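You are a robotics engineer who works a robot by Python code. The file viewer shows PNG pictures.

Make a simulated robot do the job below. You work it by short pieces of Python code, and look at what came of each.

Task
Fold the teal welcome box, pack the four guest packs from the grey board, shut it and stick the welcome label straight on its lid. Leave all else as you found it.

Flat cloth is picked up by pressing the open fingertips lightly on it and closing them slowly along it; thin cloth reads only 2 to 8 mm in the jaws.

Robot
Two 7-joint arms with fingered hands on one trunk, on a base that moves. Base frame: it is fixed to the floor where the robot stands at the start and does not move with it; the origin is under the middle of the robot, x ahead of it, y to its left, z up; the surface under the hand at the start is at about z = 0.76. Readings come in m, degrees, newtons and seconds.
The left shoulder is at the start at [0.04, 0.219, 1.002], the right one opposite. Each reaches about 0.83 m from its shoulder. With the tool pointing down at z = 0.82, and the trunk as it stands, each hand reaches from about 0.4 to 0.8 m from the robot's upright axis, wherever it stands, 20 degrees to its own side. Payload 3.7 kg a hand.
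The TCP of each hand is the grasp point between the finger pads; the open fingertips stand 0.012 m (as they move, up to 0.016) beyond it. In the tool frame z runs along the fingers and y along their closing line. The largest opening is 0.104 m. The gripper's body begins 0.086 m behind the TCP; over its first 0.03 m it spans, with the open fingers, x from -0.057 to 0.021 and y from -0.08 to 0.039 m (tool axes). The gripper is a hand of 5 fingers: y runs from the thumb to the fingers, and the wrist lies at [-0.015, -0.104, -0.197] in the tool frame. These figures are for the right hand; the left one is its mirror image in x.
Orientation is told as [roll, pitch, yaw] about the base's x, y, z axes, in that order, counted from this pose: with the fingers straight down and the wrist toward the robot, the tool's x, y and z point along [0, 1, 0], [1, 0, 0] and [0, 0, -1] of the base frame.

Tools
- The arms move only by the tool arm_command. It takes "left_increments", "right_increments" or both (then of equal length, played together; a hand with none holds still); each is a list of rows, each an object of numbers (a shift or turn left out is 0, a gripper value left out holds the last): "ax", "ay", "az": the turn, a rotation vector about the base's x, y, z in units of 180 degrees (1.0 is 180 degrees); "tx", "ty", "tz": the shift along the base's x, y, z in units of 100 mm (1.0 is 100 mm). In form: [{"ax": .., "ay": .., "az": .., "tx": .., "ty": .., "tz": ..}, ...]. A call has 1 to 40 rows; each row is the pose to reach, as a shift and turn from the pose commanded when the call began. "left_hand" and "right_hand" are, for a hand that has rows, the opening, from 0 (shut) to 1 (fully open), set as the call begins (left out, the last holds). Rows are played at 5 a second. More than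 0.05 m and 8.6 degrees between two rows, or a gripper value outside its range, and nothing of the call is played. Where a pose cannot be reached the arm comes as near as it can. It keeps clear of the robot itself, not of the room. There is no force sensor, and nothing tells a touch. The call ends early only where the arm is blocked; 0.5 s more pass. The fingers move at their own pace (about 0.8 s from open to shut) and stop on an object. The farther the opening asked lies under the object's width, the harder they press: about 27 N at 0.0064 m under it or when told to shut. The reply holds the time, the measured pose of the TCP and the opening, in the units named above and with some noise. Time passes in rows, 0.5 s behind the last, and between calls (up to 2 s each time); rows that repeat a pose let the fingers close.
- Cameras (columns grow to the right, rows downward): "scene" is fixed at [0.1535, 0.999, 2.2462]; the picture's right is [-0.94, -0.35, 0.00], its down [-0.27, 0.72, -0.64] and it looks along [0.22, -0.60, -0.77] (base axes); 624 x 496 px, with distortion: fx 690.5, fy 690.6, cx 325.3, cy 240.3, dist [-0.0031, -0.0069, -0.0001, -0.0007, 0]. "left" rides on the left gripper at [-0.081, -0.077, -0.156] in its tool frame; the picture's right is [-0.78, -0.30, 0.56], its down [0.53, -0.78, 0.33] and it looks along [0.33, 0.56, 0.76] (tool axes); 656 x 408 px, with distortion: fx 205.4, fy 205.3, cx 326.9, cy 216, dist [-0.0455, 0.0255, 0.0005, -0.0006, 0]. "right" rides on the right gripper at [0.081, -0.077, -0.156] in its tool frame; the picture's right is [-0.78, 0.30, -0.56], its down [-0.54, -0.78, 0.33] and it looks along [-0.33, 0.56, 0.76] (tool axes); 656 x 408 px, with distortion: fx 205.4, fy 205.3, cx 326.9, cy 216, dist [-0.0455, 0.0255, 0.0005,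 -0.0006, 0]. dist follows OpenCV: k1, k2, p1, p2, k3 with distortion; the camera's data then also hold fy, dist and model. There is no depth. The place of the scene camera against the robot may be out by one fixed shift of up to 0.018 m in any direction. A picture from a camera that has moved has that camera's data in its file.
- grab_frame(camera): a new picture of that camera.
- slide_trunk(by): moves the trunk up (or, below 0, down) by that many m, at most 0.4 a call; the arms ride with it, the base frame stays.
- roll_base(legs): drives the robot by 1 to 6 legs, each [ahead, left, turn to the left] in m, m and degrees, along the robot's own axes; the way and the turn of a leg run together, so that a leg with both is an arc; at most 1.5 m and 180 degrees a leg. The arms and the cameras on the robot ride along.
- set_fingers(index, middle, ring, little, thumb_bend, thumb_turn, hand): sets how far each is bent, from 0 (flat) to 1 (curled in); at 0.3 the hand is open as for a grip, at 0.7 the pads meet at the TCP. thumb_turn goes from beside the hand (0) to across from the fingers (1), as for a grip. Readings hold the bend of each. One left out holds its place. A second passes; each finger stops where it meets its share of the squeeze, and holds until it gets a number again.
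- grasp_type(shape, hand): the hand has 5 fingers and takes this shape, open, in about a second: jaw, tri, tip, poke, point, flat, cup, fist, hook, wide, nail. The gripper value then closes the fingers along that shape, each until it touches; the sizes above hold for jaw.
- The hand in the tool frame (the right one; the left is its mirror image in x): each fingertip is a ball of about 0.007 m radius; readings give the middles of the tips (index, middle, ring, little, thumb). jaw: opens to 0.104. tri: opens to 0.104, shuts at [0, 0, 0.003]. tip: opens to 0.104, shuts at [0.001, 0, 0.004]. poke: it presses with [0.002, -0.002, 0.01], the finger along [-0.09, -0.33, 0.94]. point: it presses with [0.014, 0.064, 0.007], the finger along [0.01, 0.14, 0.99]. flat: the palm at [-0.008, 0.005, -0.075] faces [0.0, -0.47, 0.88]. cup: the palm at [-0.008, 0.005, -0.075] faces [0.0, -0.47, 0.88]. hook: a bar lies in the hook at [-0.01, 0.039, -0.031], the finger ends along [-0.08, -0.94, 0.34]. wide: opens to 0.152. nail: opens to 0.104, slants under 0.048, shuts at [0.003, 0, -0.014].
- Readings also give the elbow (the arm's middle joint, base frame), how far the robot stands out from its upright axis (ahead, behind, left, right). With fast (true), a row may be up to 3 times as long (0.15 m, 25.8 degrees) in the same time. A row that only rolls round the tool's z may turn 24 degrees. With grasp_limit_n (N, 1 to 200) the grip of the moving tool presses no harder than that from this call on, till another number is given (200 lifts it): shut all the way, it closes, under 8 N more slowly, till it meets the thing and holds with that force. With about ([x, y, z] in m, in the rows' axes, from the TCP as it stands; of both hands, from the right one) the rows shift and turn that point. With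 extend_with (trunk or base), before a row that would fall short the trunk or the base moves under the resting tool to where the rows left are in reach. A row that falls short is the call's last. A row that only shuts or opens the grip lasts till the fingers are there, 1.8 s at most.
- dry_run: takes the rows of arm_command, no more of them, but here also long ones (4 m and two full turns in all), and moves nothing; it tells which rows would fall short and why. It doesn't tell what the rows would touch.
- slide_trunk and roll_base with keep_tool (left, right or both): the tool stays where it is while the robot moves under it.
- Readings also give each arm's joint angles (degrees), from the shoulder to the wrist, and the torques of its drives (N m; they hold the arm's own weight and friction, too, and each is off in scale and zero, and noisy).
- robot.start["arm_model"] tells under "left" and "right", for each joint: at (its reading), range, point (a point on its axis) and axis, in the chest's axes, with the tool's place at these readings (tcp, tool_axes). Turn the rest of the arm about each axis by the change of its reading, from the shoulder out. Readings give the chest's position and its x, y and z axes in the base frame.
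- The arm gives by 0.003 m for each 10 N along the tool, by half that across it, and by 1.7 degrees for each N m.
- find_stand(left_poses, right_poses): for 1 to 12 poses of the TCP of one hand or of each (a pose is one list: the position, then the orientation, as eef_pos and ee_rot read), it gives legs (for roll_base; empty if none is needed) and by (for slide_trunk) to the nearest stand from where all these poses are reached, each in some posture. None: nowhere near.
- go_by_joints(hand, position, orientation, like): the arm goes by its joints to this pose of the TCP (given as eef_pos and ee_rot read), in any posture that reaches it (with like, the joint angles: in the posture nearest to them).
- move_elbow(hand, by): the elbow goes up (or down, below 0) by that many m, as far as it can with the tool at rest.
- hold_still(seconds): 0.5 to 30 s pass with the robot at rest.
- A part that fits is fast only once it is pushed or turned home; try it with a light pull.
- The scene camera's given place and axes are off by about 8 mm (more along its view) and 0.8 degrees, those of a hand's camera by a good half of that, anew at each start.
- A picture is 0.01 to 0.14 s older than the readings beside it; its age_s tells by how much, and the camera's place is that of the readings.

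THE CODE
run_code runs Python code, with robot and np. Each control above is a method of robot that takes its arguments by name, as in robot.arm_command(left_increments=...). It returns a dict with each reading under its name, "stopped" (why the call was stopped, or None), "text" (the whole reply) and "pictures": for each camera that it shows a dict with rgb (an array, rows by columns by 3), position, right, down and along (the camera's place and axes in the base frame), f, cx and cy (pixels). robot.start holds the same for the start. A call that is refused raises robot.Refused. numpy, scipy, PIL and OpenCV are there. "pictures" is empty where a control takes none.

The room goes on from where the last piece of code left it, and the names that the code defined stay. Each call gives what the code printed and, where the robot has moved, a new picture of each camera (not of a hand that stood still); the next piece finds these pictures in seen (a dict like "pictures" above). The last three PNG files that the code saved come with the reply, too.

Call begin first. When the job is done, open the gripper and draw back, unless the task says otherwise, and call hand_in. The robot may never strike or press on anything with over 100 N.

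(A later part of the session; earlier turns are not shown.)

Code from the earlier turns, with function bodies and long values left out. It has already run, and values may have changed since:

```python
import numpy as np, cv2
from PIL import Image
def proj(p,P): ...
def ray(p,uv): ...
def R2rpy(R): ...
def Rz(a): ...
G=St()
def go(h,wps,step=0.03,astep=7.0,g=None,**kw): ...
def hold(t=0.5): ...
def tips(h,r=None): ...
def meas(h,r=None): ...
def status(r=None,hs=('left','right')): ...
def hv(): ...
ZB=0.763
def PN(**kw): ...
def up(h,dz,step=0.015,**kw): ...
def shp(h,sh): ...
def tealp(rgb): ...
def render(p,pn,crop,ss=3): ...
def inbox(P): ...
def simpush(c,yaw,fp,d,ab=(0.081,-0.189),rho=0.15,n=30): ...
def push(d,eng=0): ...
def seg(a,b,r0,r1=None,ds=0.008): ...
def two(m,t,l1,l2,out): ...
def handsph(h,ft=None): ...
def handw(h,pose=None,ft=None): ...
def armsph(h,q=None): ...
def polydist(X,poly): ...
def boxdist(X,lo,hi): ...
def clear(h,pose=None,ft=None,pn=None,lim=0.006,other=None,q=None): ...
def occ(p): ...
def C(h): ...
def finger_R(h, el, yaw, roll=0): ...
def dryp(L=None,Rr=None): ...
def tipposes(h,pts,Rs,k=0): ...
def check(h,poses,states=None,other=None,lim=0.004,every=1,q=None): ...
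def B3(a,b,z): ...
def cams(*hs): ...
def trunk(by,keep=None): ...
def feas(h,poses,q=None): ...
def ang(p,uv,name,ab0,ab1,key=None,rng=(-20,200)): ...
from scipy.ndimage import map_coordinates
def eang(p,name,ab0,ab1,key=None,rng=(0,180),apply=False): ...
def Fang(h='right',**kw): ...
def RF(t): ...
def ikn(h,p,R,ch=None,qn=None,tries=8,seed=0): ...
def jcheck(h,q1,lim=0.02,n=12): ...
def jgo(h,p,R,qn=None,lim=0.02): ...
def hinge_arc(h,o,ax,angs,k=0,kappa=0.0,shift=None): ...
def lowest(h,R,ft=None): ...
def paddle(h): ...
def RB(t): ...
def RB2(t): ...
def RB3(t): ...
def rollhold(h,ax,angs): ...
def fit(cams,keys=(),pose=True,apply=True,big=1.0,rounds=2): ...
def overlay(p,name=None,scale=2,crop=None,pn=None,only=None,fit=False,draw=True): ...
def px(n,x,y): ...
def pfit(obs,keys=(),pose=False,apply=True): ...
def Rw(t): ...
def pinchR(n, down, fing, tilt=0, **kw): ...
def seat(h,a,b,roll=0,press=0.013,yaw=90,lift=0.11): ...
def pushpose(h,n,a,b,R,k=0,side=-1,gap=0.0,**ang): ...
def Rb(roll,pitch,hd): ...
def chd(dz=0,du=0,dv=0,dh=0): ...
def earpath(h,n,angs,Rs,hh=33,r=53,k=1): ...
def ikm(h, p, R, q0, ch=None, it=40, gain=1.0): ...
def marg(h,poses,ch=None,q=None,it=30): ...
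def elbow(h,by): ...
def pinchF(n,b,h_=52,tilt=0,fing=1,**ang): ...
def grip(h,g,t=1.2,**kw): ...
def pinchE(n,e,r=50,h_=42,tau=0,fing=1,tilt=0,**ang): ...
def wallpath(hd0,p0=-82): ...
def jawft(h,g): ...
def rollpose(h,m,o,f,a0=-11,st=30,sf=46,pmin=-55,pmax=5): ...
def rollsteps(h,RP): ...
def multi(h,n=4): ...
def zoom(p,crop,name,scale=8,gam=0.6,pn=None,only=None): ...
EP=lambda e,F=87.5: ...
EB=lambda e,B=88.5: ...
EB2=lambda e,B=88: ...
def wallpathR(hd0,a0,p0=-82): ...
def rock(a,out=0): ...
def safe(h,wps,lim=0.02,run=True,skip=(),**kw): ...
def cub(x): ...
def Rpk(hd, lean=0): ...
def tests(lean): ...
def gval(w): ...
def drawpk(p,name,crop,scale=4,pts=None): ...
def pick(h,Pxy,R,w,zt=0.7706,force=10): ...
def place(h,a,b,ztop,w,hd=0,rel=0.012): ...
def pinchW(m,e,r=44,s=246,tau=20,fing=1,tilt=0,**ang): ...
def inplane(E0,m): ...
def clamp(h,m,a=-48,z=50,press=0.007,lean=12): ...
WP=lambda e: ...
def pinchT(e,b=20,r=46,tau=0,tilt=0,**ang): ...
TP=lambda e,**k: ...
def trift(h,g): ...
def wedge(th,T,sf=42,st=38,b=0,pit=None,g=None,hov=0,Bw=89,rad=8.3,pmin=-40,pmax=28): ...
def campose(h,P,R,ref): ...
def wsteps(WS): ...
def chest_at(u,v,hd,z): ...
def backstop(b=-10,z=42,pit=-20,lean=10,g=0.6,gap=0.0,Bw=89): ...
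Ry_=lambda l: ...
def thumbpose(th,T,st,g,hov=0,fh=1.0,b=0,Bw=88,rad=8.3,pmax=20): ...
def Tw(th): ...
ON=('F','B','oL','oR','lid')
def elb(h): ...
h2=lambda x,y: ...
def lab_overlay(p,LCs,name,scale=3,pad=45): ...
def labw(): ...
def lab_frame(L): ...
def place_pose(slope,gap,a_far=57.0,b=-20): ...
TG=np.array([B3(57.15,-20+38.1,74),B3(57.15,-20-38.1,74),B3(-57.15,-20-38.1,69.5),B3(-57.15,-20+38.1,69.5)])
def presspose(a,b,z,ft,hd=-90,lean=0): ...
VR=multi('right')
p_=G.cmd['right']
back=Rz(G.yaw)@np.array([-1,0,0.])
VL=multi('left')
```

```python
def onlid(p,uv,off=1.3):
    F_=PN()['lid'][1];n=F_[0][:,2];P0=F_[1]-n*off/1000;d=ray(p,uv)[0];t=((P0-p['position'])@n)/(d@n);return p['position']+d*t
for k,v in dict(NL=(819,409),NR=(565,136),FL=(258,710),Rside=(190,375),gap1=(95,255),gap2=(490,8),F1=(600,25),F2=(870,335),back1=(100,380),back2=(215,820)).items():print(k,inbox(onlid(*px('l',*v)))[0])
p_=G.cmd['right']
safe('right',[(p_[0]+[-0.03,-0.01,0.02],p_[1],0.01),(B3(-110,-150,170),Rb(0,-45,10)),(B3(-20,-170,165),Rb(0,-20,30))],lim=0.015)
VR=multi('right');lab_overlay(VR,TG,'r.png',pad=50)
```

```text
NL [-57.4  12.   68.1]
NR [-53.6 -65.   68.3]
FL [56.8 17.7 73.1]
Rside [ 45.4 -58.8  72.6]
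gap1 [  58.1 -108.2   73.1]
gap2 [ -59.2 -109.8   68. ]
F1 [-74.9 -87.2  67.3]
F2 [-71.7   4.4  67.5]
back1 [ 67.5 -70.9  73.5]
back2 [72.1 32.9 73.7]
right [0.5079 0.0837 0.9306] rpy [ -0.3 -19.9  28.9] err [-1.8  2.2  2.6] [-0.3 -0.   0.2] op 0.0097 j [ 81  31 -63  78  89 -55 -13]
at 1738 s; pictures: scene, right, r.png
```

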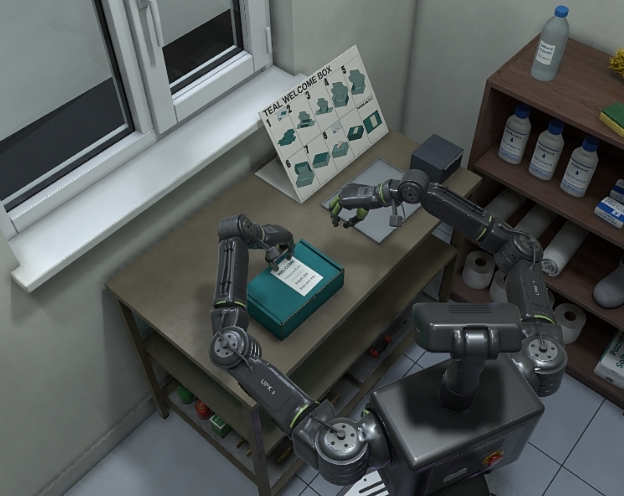

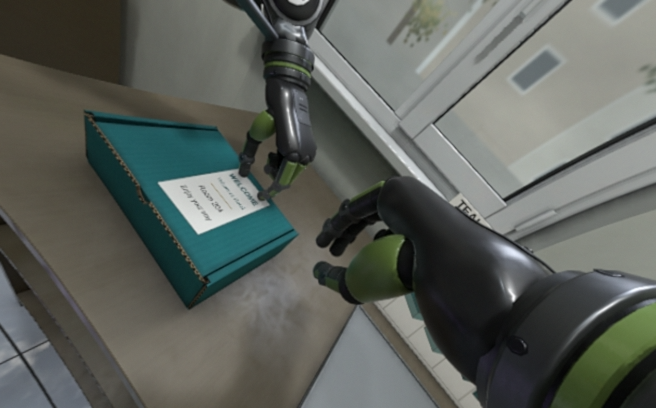

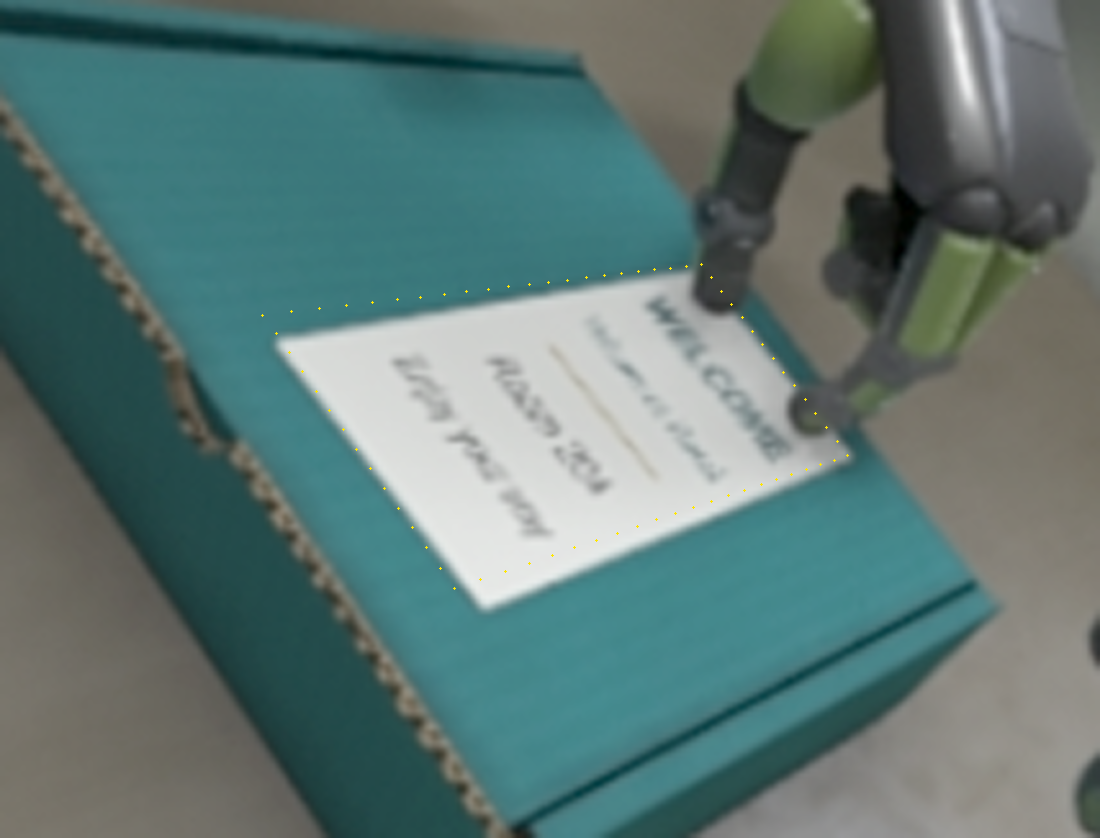

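```python
def lidview(p,res=0.25,off=1.3):
    F_=PN()['lid'][1];n=F_[0][:,2];P0=F_[1]-n*off/1000
    A_,B_=np.meshgrid(np.arange(90,-90,-res),np.arange(130,-130,-res),indexing='ij')
    P=np.r_[G.c,ZB]+np.c_[A_.ravel(),B_.ravel(),0*A_.ravel()]@Rz(G.yaw).T/1000;P[:,2]+=((P0-P)@n)/n[2]
    uv=proj(p,P).astype(np.float32);return cv2.remap(p['rgb'],uv[:,0].reshape(A_.shape),uv[:,1].reshape(A_.shape),cv2.INTER_CUBIC)
def edgefit(im,kind,fixed,rng,half=7,res=0.25):
    # kind: 'b+'/'b-' label side edge, 'a+'/'a-' label end edge, 'gap' dark line
    g=cv2.GaussianBlur(im[...,0].astype(np.float32)+(im[...,1] if kind=='gap' else 0),(0,0),2);out=[]
    for t in np.arange(*rng,1.0):
        s=np.arange(fixed-half,fixed+half,res)
        a,b=(np.full_like(s,t),s) if kind[0] in 'bg' else (s,np.full_like(s,t))
        v=map_coordinates(g,[(90-a)/res,(130-b)/res],order=1)
        if kind=='gap':k=np.argmin(v)
        else:
            d=np.gradient(v)*(-1 if kind[1]=='+' else 1);k=np.argmax(d)
        out.append((t,s[k]))
    out=np.array(out);ok=np.ones(len(out),bool)
    for i in range(4):c=np.polyfit(out[ok,0],out[ok,1],1);r=np.abs(np.polyval(c,out[:,0])-out[:,1]);ok=r<max(0.4,2*np.median(r))
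    ang=np.degrees(np.arctan(c[0]))*(1 if kind[0] in 'bg' else -1)
    return round(float(ang),2),round(float(c[1]),1)
def labreport(p,name=None,amax=35,gaps=(1,-1)):
    im=lidview(p)
    if name:Image.fromarray(im).save(name)
    print('left edge',edgefit(im,'b+',16,(-48,amax)),'right edge',edgefit(im,'b-',-60,(-48,amax)),'near',edgefit(im,'a-',-56,(-52,6)),'far',edgefit(im,'a+',57,(-50,10)),'gaps',[edgefit(im,'gap',s*106,(-60,60),half=5) for s in gaps])
labreport(VR,'a.png');labreport(multi('left'),'b.png')
```

```text
left edge (2.48, 14.6) right edge (2.61, -62.1) near (2.84, -57.2) far (0.27, 54.7) gaps [(-1.93, 103.6), (-0.65, -109.9)]
left edge (2.84, 14.7) right edge (3.05, -62.1) near (2.73, -56.6) far (3.29, 57.8) gaps [(0.17, 104.6), (0.97, -110.2)]
at 1738 s; pictures: a.png, b.png
```

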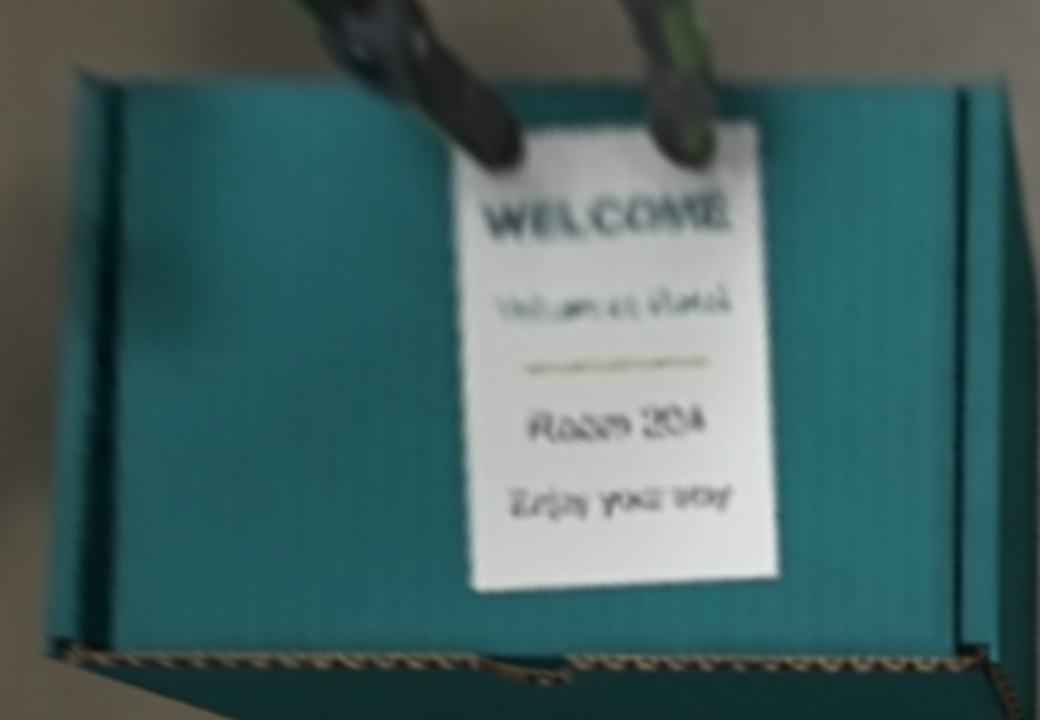

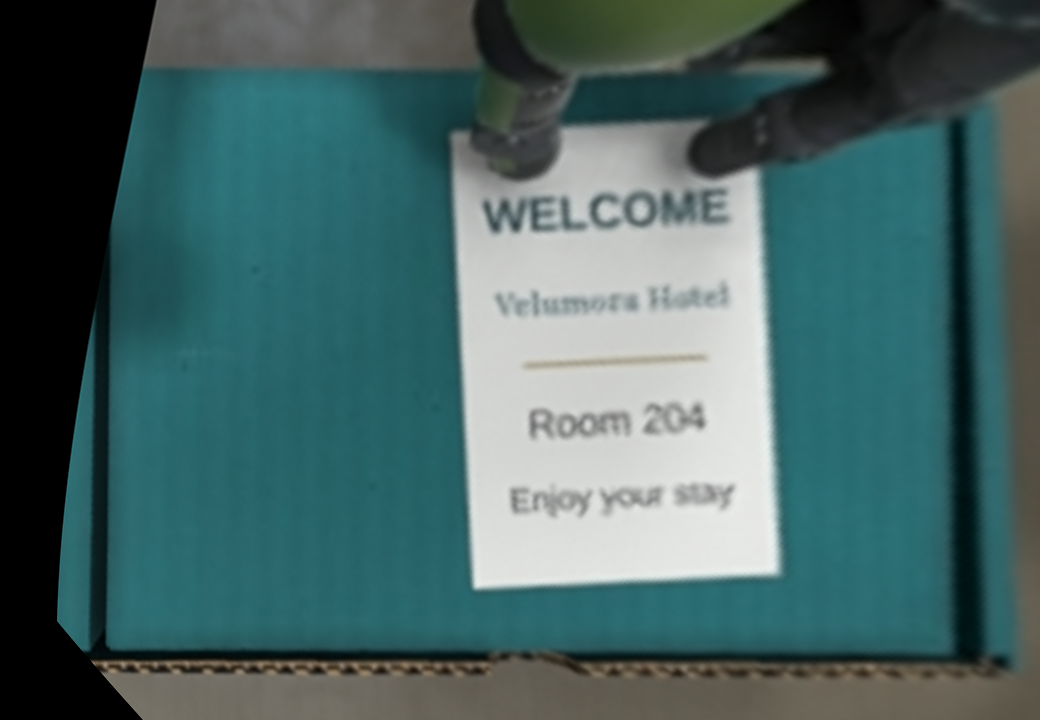

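```python
def twist(ang,piv=None):
    p_=G.cmd['left'];c_=tips('left')[[0,4]].mean(0) if piv is None else piv
    go('left',[(c_+Rz(ang*k/4)@(p_[0]-c_),Rz(ang*k/4)@p_[1]) for k in range(1,5)]);hold(0.6)
    print(inbox(tips('left'))[[0,4]].tolist(),G.last['left_joint torques'][:4])
print(G.last['left_joint torques'][:4])
twist(-3.2)
labreport(multi('right'),'a.png');labreport(multi('left'),'b.png')
```

```text
[17.48, 0.78, 3.62, 3.32]
left [0.5838 0.2275 0.8485] rpy [ -5.2  -1.7 -94.5] err [ 0.  -2.5  2.4] [-0.   0.2  0.1] op 0.0308 j [ 83  21 -65  47 100 -78 -45]
[[48.9, -44.4, 81.9], [50.9, 1.6, 82.4]] [18.61, 1.02, 3.57, 3.6]
left edge (2.56, 14.6) right edge (2.62, -62.1) near (2.86, -57.3) far (8.44, 53.6) gaps [(-1.88, 103.7), (-0.64, -109.9)]
left edge (2.92, 15.7) right edge (3.1, -60.6) near (2.81, -56.5) far (3.14, 57.2) gaps [(-0.2, 104.6), (1.12, -108.3)]
at 1740 s; pictures: scene, left, a.png, b.png
```

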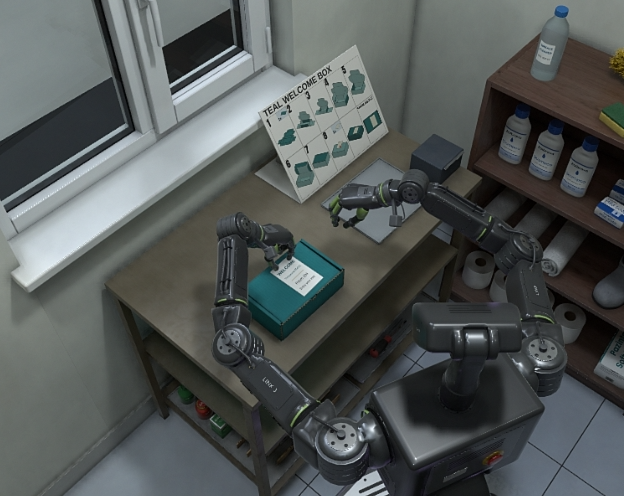

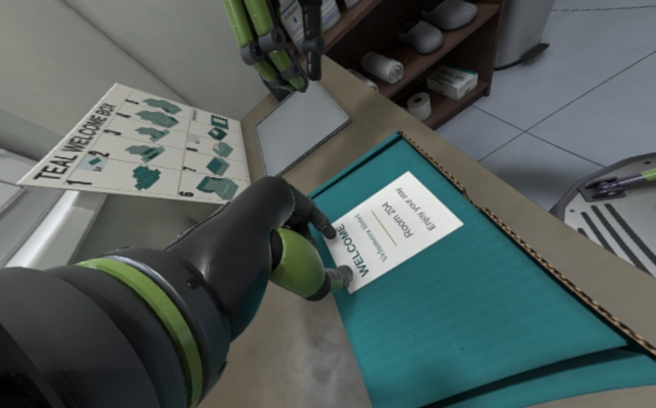

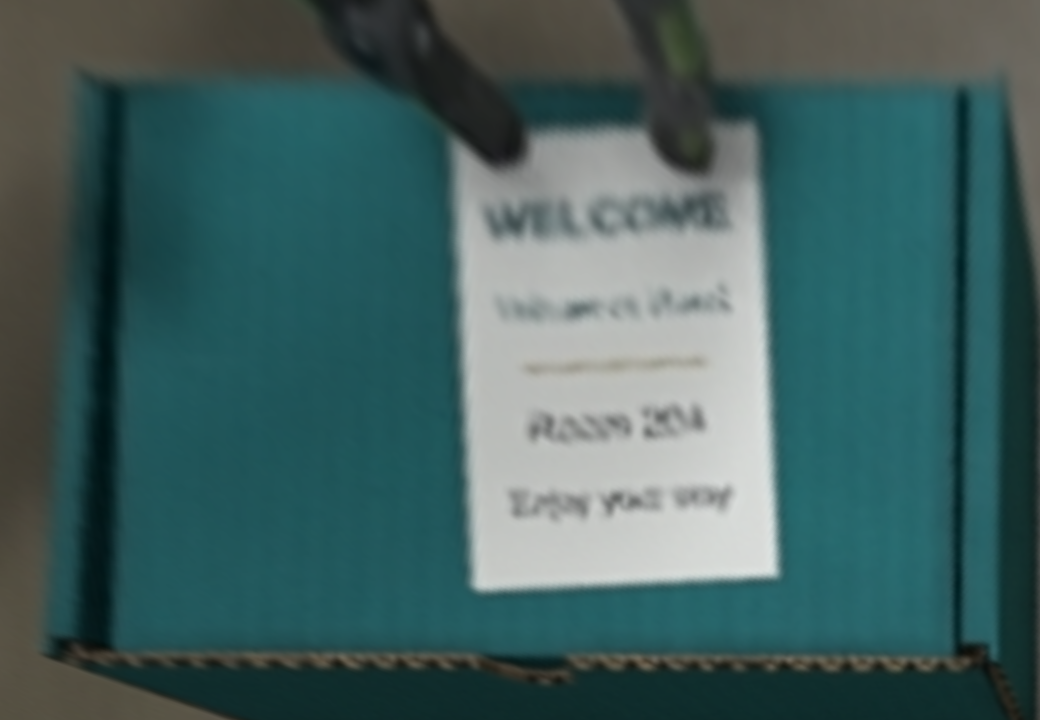

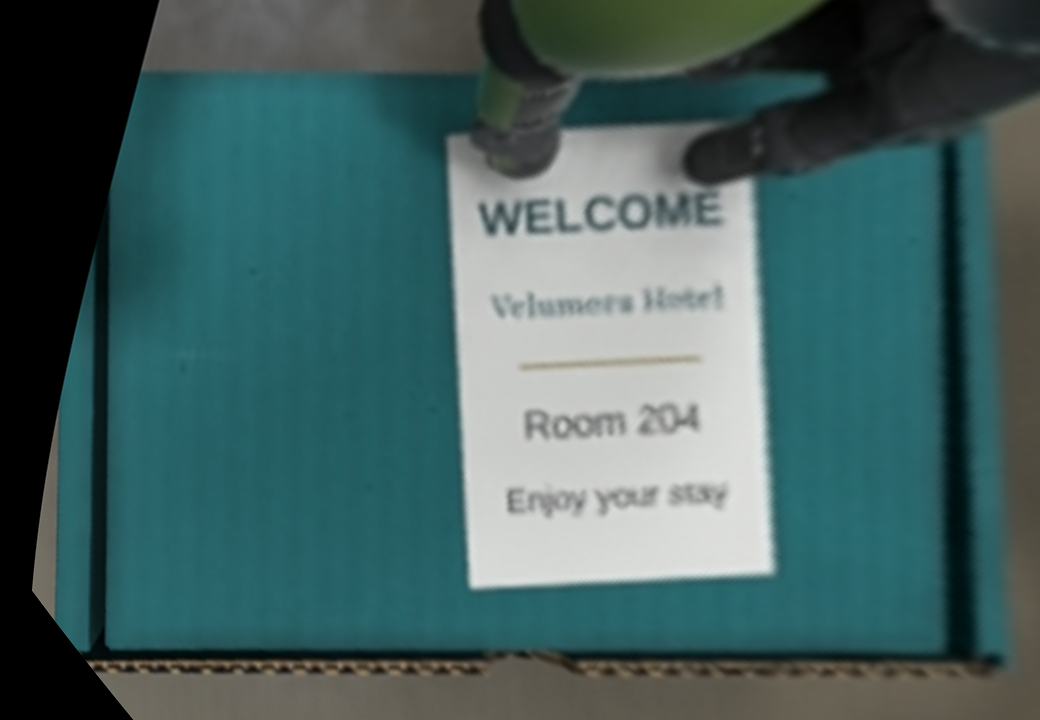

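```python
up('left',-0.003,step=0.0015);hold(0.6);print(inbox(tips('left'))[[0,4]].tolist(),G.last['left_joint torques'][:4])
twist(-3.2)
labreport(multi('right'),'a.png');labreport(multi('left'),'b.png')
```

```text
left [0.5826 0.2293 0.8476] rpy [ -5.   -1.5 -94.6] err [-1.2 -0.7  4.5] [ 0.1 -0.  -0. ] op 0.0316 j [ 83  21 -65  48 100 -78 -45]
[[48.2, -42.8, 81.4], [50.8, 2.5, 81.1]] [15.16, -0.11, 1.72, 1.88]
left [0.5832 0.2272 0.8481] rpy [ -5.2  -1.6 -97.8] err [-0.6 -2.8  5. ] [ 0.1  0.2 -0. ] op 0.03 j [ 84  19 -64  43 101 -80 -50]
[[46.9, -45.0, 81.1], [51.4, 1.3, 81.2]] [15.37, 1.04, 1.89, 2.57]
left edge (2.23, 14.6) right edge (2.55, -62.0) near (2.92, -57.3) far (8.41, 53.5) gaps [(-1.75, 103.7), (-0.64, -109.8)]
left edge (3.03, 14.5) right edge (3.26, -62.1) near (2.74, -56.9) far (2.91, 57.1) gaps [(-0.25, 103.4), (1.14, -109.9)]
at 1743 s; pictures: scene, left, a.png, b.png
```

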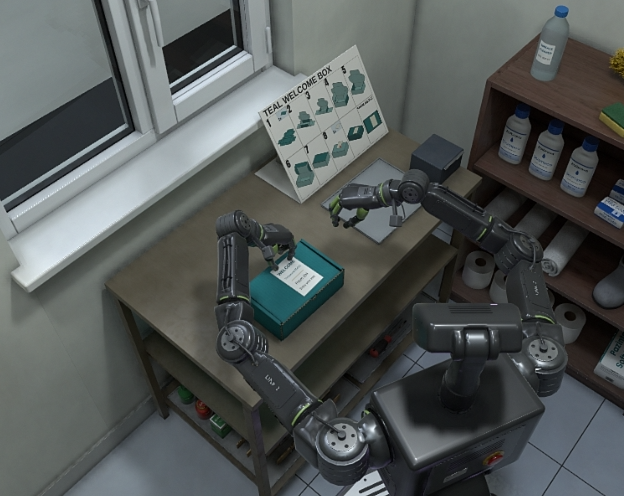

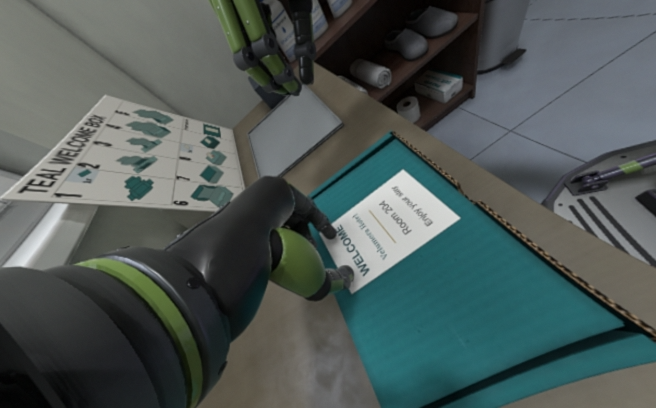

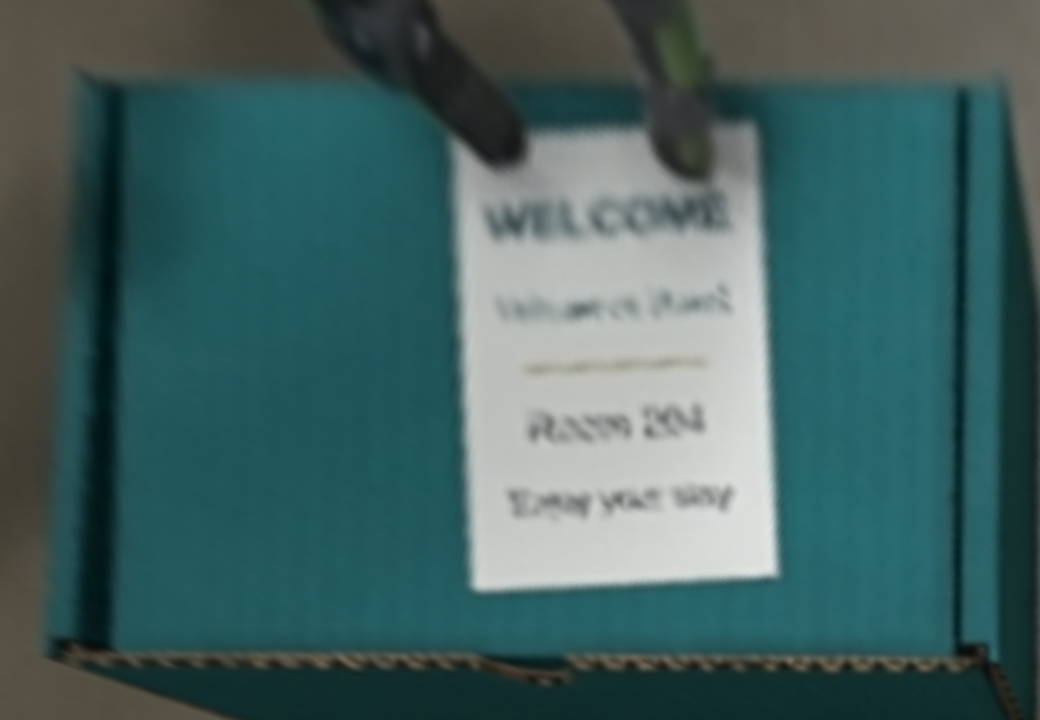

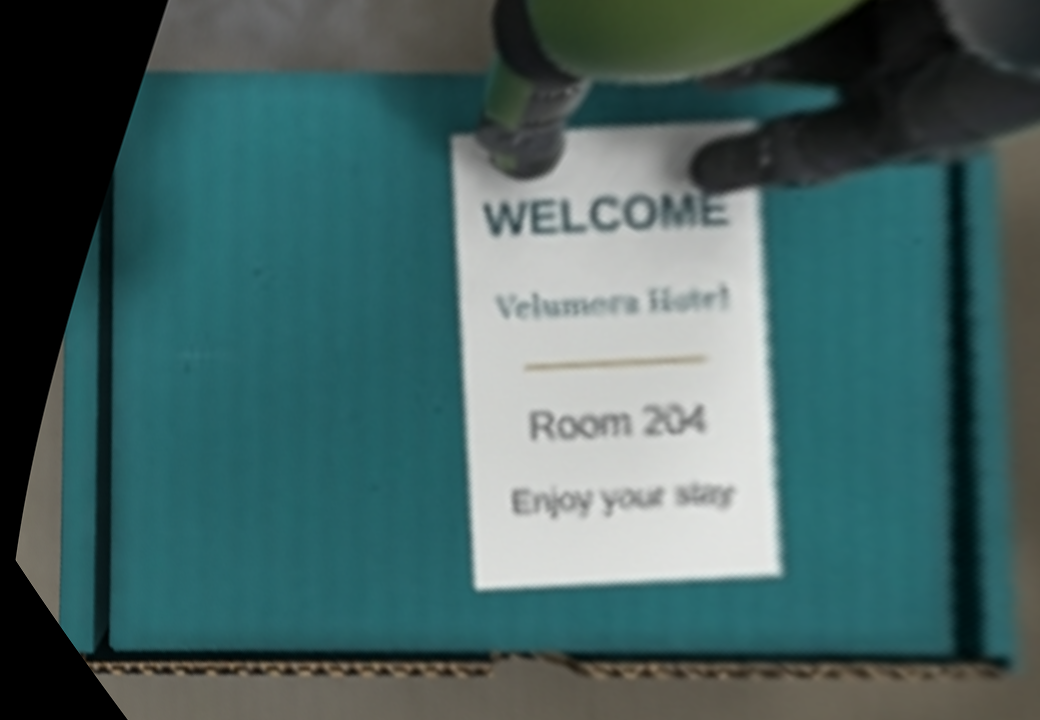

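```python
up('left',0.025,step=0.005)
def lidz(a): return 74.75-(73.4-a)*np.tan(np.radians(2.5))
def press2(P1,P2,ft,gap):
    # index over P1, thumb over P2 (box a,b), fingers as near straight down as that allows
    A1=B3(*P1,lidz(P1[0])+7+gap);A2=B3(*P2,lidz(P2[0])+7+gap);y=(A1-A2)/np.linalg.norm(A1-A2)
    z=np.array([0,0,-1.]);z-=y*(y@z);z/=np.linalg.norm(z);Rw=np.stack([np.cross(y,z),y,z],1)
    yt=(ft[0]-ft[4])/np.linalg.norm(ft[0]-ft[4]);zt=np.array([0,0,1.]);zt-=yt*(yt@zt);zt/=np.linalg.norm(zt);Rt=np.stack([np.cross(yt,zt),yt,zt],1)
    R=Rw@Rt.T;return (A1+A2)/2-R@((ft[0]+ft[4])/2),R
grip('left',0.75,t=1.0);FTW=np.array(G.last['left_fingertips']);print(np.round(FTW[[0,4]]*1000,1))
PW=press2((41,-44),(-41,-3),FTW,12);print(inbox(FTW[[0,4]]@PW[1].T+PW[0]),R2rpy(PW[1]))
safe('left',[(PW[0]+[0,0,0.015],PW[1]),(PW[0],PW[1],0.005)],lim=0.008);hold(0.6)
z0=meas('left')[0][2]-G.cmd['left'][0][2];print(inbox(tips('left'))[[0,4]].tolist(),G.last['left_joint torques'][:4])
up('left',-0.011-z0,step=0.003)
for k in range(4):
    up('left',-0.002,step=0.002);hold(0.5);print(inbox(tips('left'))[[0,4]].tolist(),G.last['left_joint torques'][:4])
    if meas('left')[0][2]-G.cmd['left'][0][2]-z0>0.002:break
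labreport(multi('right'),'a.png')
twist(-3.0)
labreport(multi('right'),'b.png')
```

```text
left [0.5826 0.2302 0.8678] rpy [ -5.3  -1.8 -97.7] err [-1.2  0.2 -0.3] [-0.1  0.3  0.1] op 0.0298 j [ 85  20 -63  43 101 -82 -49]
[[  0.7  45.    4.4]
 [  0.3 -47.    2.4]]
[[ 41.1 -44.1  92.3]
 [-41.1  -2.9  88.7]] [  0.01515636  -3.4816713  -28.21676266]
left [0.534  0.2254 0.8587] rpy [ -0.2  -3.8 -28.4] err [ 0.2 -1.3  1.7] [-0.3 -0.2 -0.2] op 0.0772 j [ 85  30 -79  96  50 -79  63]
[[41.5, -45.3, 94.3], [-40.6, -3.9, 90.2]] [16.9, 0.93, 5.6, 2.28]
left [0.5325 0.2267 0.8466] rpy [ -0.2  -3.9 -28.4] err [-1.3 -0.   2.3] [-0.4 -0.3 -0.2] op 0.0772 j [ 84  31 -79  96  49 -78  64]
left [0.5339 0.2249 0.8458] rpy [ -0.3  -3.5 -28.3] err [ 0.1 -1.7  3.5] [-0.3  0.1 -0.1] op 0.0771 j [ 83  30 -79  96  49 -78  63]
[[41.3, -45.8, 81.2], [-40.8, -4.5, 77.0]] [13.69, -0.19, 3.79, 2.22]
left [0.5341 0.225  0.8458] rpy [ -0.3  -3.2 -28.3] err [ 0.3 -1.7  5.5] [-0.1  0.4 -0.1] op 0.0795 j [ 83  30 -79  96  50 -78  63]
[[42.4, -46.0, 80.9], [-40.9, -3.9, 77.4]] [11.36, 0.13, 2.11, 2.12]
left edge (2.68, 16.4) right edge (2.85, -60.7) near (2.5, -56.8) far (6.17, 56.3) gaps [(-1.08, 106.7), (-0.65, -108.9)]
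left [0.5323 0.2247 0.8455] rpy [ -0.  -3. -31.] err [-1.5 -2.   5.2] [0.2 0.4 0.2] op 0.0791 j [ 83  31 -79  96  51 -77  60]
[[38.4, -48.3, 80.5], [-42.8, -4.7, 76.7]] [12.38, 1.12, 2.66, 1.22]
left edge (2.74, 16.3) right edge (2.73, -60.8) near (2.64, -56.9) far (7.21, 54.7) gaps [(-1.27, 106.6), (-0.62, -109.0)]
at 1756 s; pictures: scene, left, a.png, b.png
```

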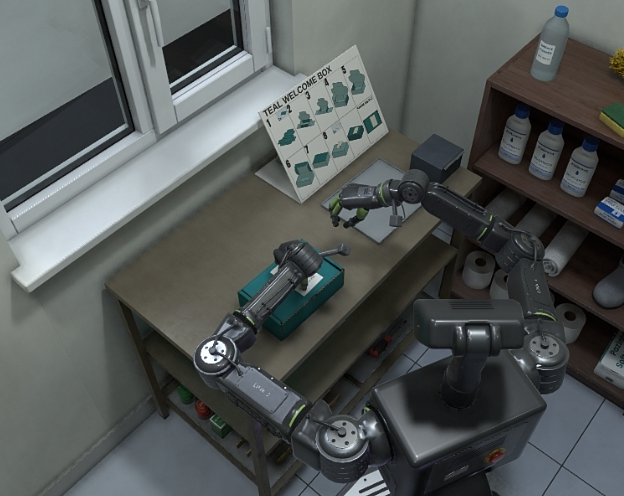

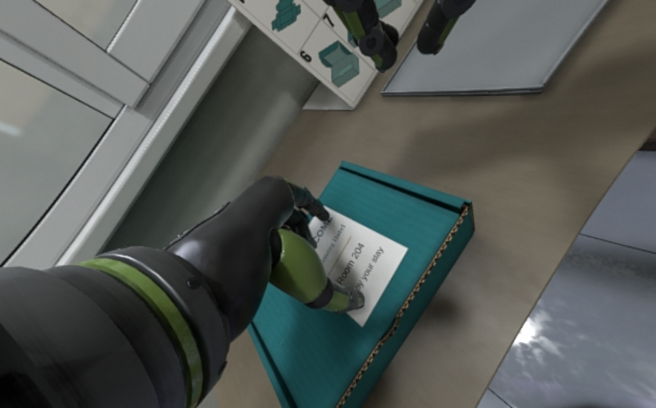

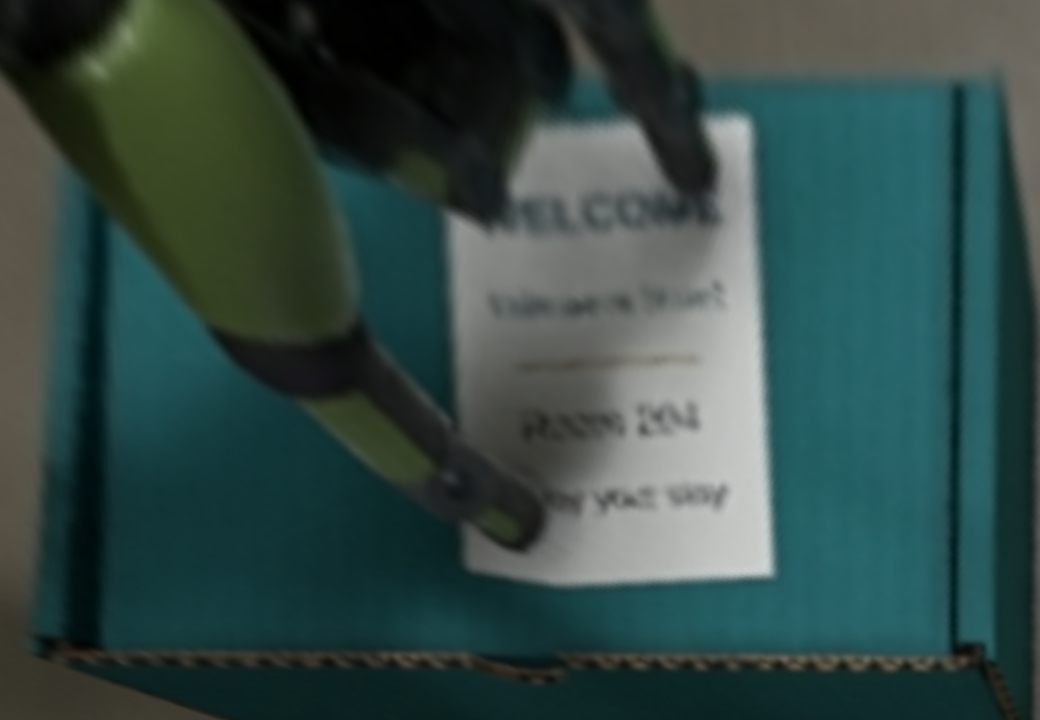

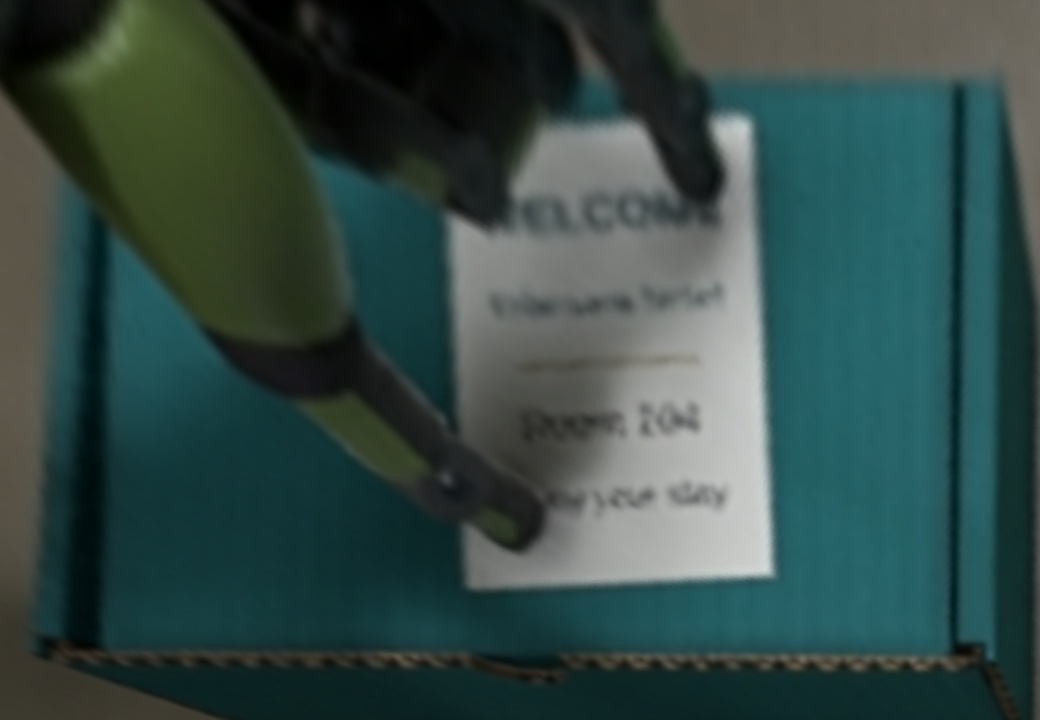

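```python
hold(1.0);up('left',0.025,step=0.005)
def dab(P1,P2,ft,t=1.2):
    PW=press2(P1,P2,ft,10);safe('left',[(PW[0],PW[1],0.012)],lim=0.004,verbose=False);hold(0.5)
    z0=meas('left')[0][2]-G.cmd['left'][0][2];tq0=G.last['left_joint torques'][0]
    go('left',[(PW[0]+[0,0,-0.0125-z0],PW[1])],step=0.003,verbose=False);hold(t)
    print(P1,np.round(inbox(tips('left'))[[0,4]]).tolist(),'give',round((meas('left')[0][2]-G.cmd['left'][0][2]-z0)*1000,1),'dtq',round(tq0-G.last['left_joint torques'][0],1))
    go('left',[PW],step=0.005,verbose=False)
grip('left',0.38,t=0.8);FT_=np.array(G.last['left_fingertips']);half=np.linalg.norm(FT_[0]-FT_[4])*500;print(half)
cb=lambda a:-22.5+0.048*a
for a_ in (-45,-23,0,23,45): dab((a_,cb(a_)-half),(a_,cb(a_)+half),FT_)
labreport(multi('right'),'a.png')
```

```text
left [0.5337 0.2264 0.8674] rpy [ -0.1  -3.6 -31.3] err [-0.1 -0.3  2.1] [-0.2 -0.  -0.1] op 0.0801 j [ 85  31 -78  96  52 -78  59]
27.35164528872075
(-45, np.float64(-52.01164528872075)) [[-45.0, -52.0, 77.0], [-47.0, 0.0, 78.0]] give 4.2 dtq 2.4
(-23, np.float64(-50.955645288720746)) [[-23.0, -51.0, 77.0], [-24.0, 4.0, 79.0]] give 3.1 dtq 3.0
(0, np.float64(-49.851645288720746)) [[-0.0, -50.0, 79.0], [-0.0, 5.0, 80.0]] give 3.9 dtq 2.8
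(23, np.float64(-48.74764528872075)) [[23.0, -50.0, 80.0], [22.0, 5.0, 80.0]] give 3.1 dtq 4.1
(45, np.float64(-47.69164528872075)) [[45.0, -49.0, 80.0], [44.0, 7.0, 82.0]] give 3.7 dtq 2.2
left edge (2.43, 16.5) right edge (2.63, -60.8) near (2.85, -56.8) far (2.32, 58.1) gaps [(-2.04, 106.6), (-0.66, -108.9)]
at 1787 s; pictures: scene, left, a.png
```

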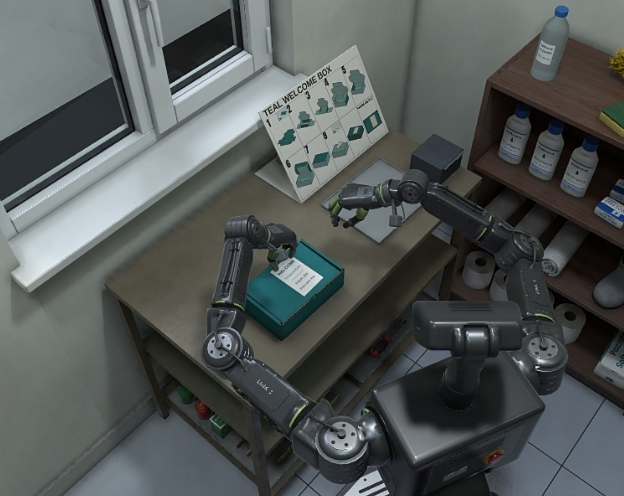

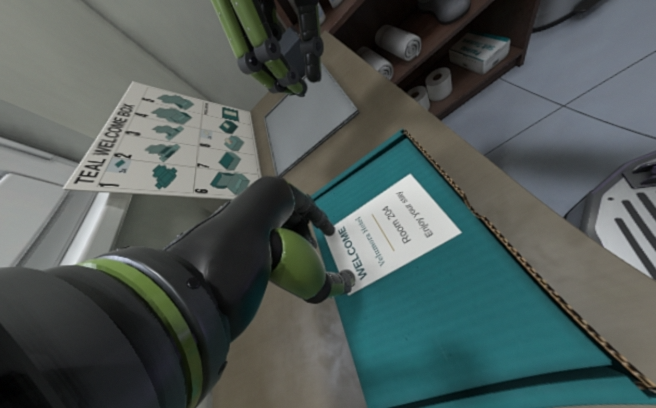

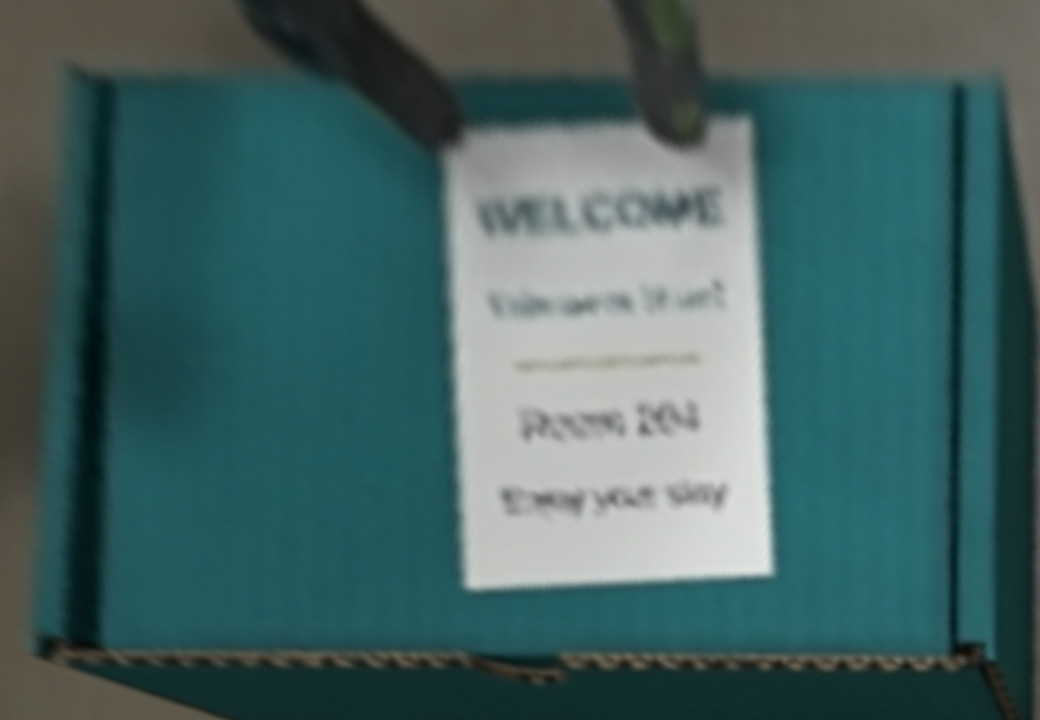

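```python
up('left',0.01,step=0.005);grip('left',0.07,t=0.8);FT_=np.array(G.last['left_fingertips']);half=np.linalg.norm(FT_[0]-FT_[4])*500;print(half)
for a_ in (44,22,0,-22,-44): dab((a_,cb(a_)-half),(a_,cb(a_)+half),FT_,t=1.5)
safe('left',[(B3(-30,0,150),Rb(0,0,-85)),(B3(70,90,190),Rb(0,0,-80))],lim=0.01)
hold(5)
VL=multi('left');VR=multi('right')
labreport(VL,'a.png',amax=50);labreport(VR,amax=50)
zoom(multi('scene'),(225,225,360,345),'s.png',scale=7,gam=0.8);overlay(VR,'r.png',fit=True,only=ON,draw=False);
```

```text
left [0.5788 0.2303 0.8668] rpy [ -0.3   0.  -90.8] err [0.5 1.  0.1] [ 0.   0.3 -0. ] op 0.0384 j [ 85  26 -70  59  98 -72 -35]
11.910499569707394
(44, np.float64(-32.29849956970739)) [[45.0, -32.0, 82.0], [45.0, -9.0, 82.0]] give 3.9 dtq 2.4
(22, np.float64(-33.35449956970739)) [[22.0, -33.0, 80.0], [22.0, -12.0, 80.0]] give 2.9 dtq 3.1
(0, np.float64(-34.4104995697074)) [[-1.0, -39.0, 79.0], [-1.0, -16.0, 81.0]] give 4.3 dtq 3.5
(-22, np.float64(-35.466499569707395)) [[-21.0, -36.0, 79.0], [-21.0, -12.0, 80.0]] give 5.1 dtq 3.1
(-44, np.float64(-36.52249956970739)) [[-44.0, -37.0, 80.0], [-44.0, -16.0, 79.0]] give 4.7 dtq 2.8
left [0.6042 0.3392 0.9515] rpy [ -0.4  -0.2 -81.8] err [-1.9 -0.  -1.5] [-0.3  0.4 -0.4] op 0.0071 j [ 92  40 -67  66 100 -81 -29]
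left edge (3.15, 15.6) right edge (3.24, -61.0) near (2.8, -56.1) far (2.54, 58.1) gaps [(0.04, 104.5), (1.21, -108.7)]
left edge (2.6, 17.3) right edge (2.82, -60.2) near (2.92, -56.8) far (2.84, 58.7) gaps [(-1.66, 107.6), (-0.52, -108.5)]
at 1823 s; pictures: scene, left, a.png, s.png, r.png
```

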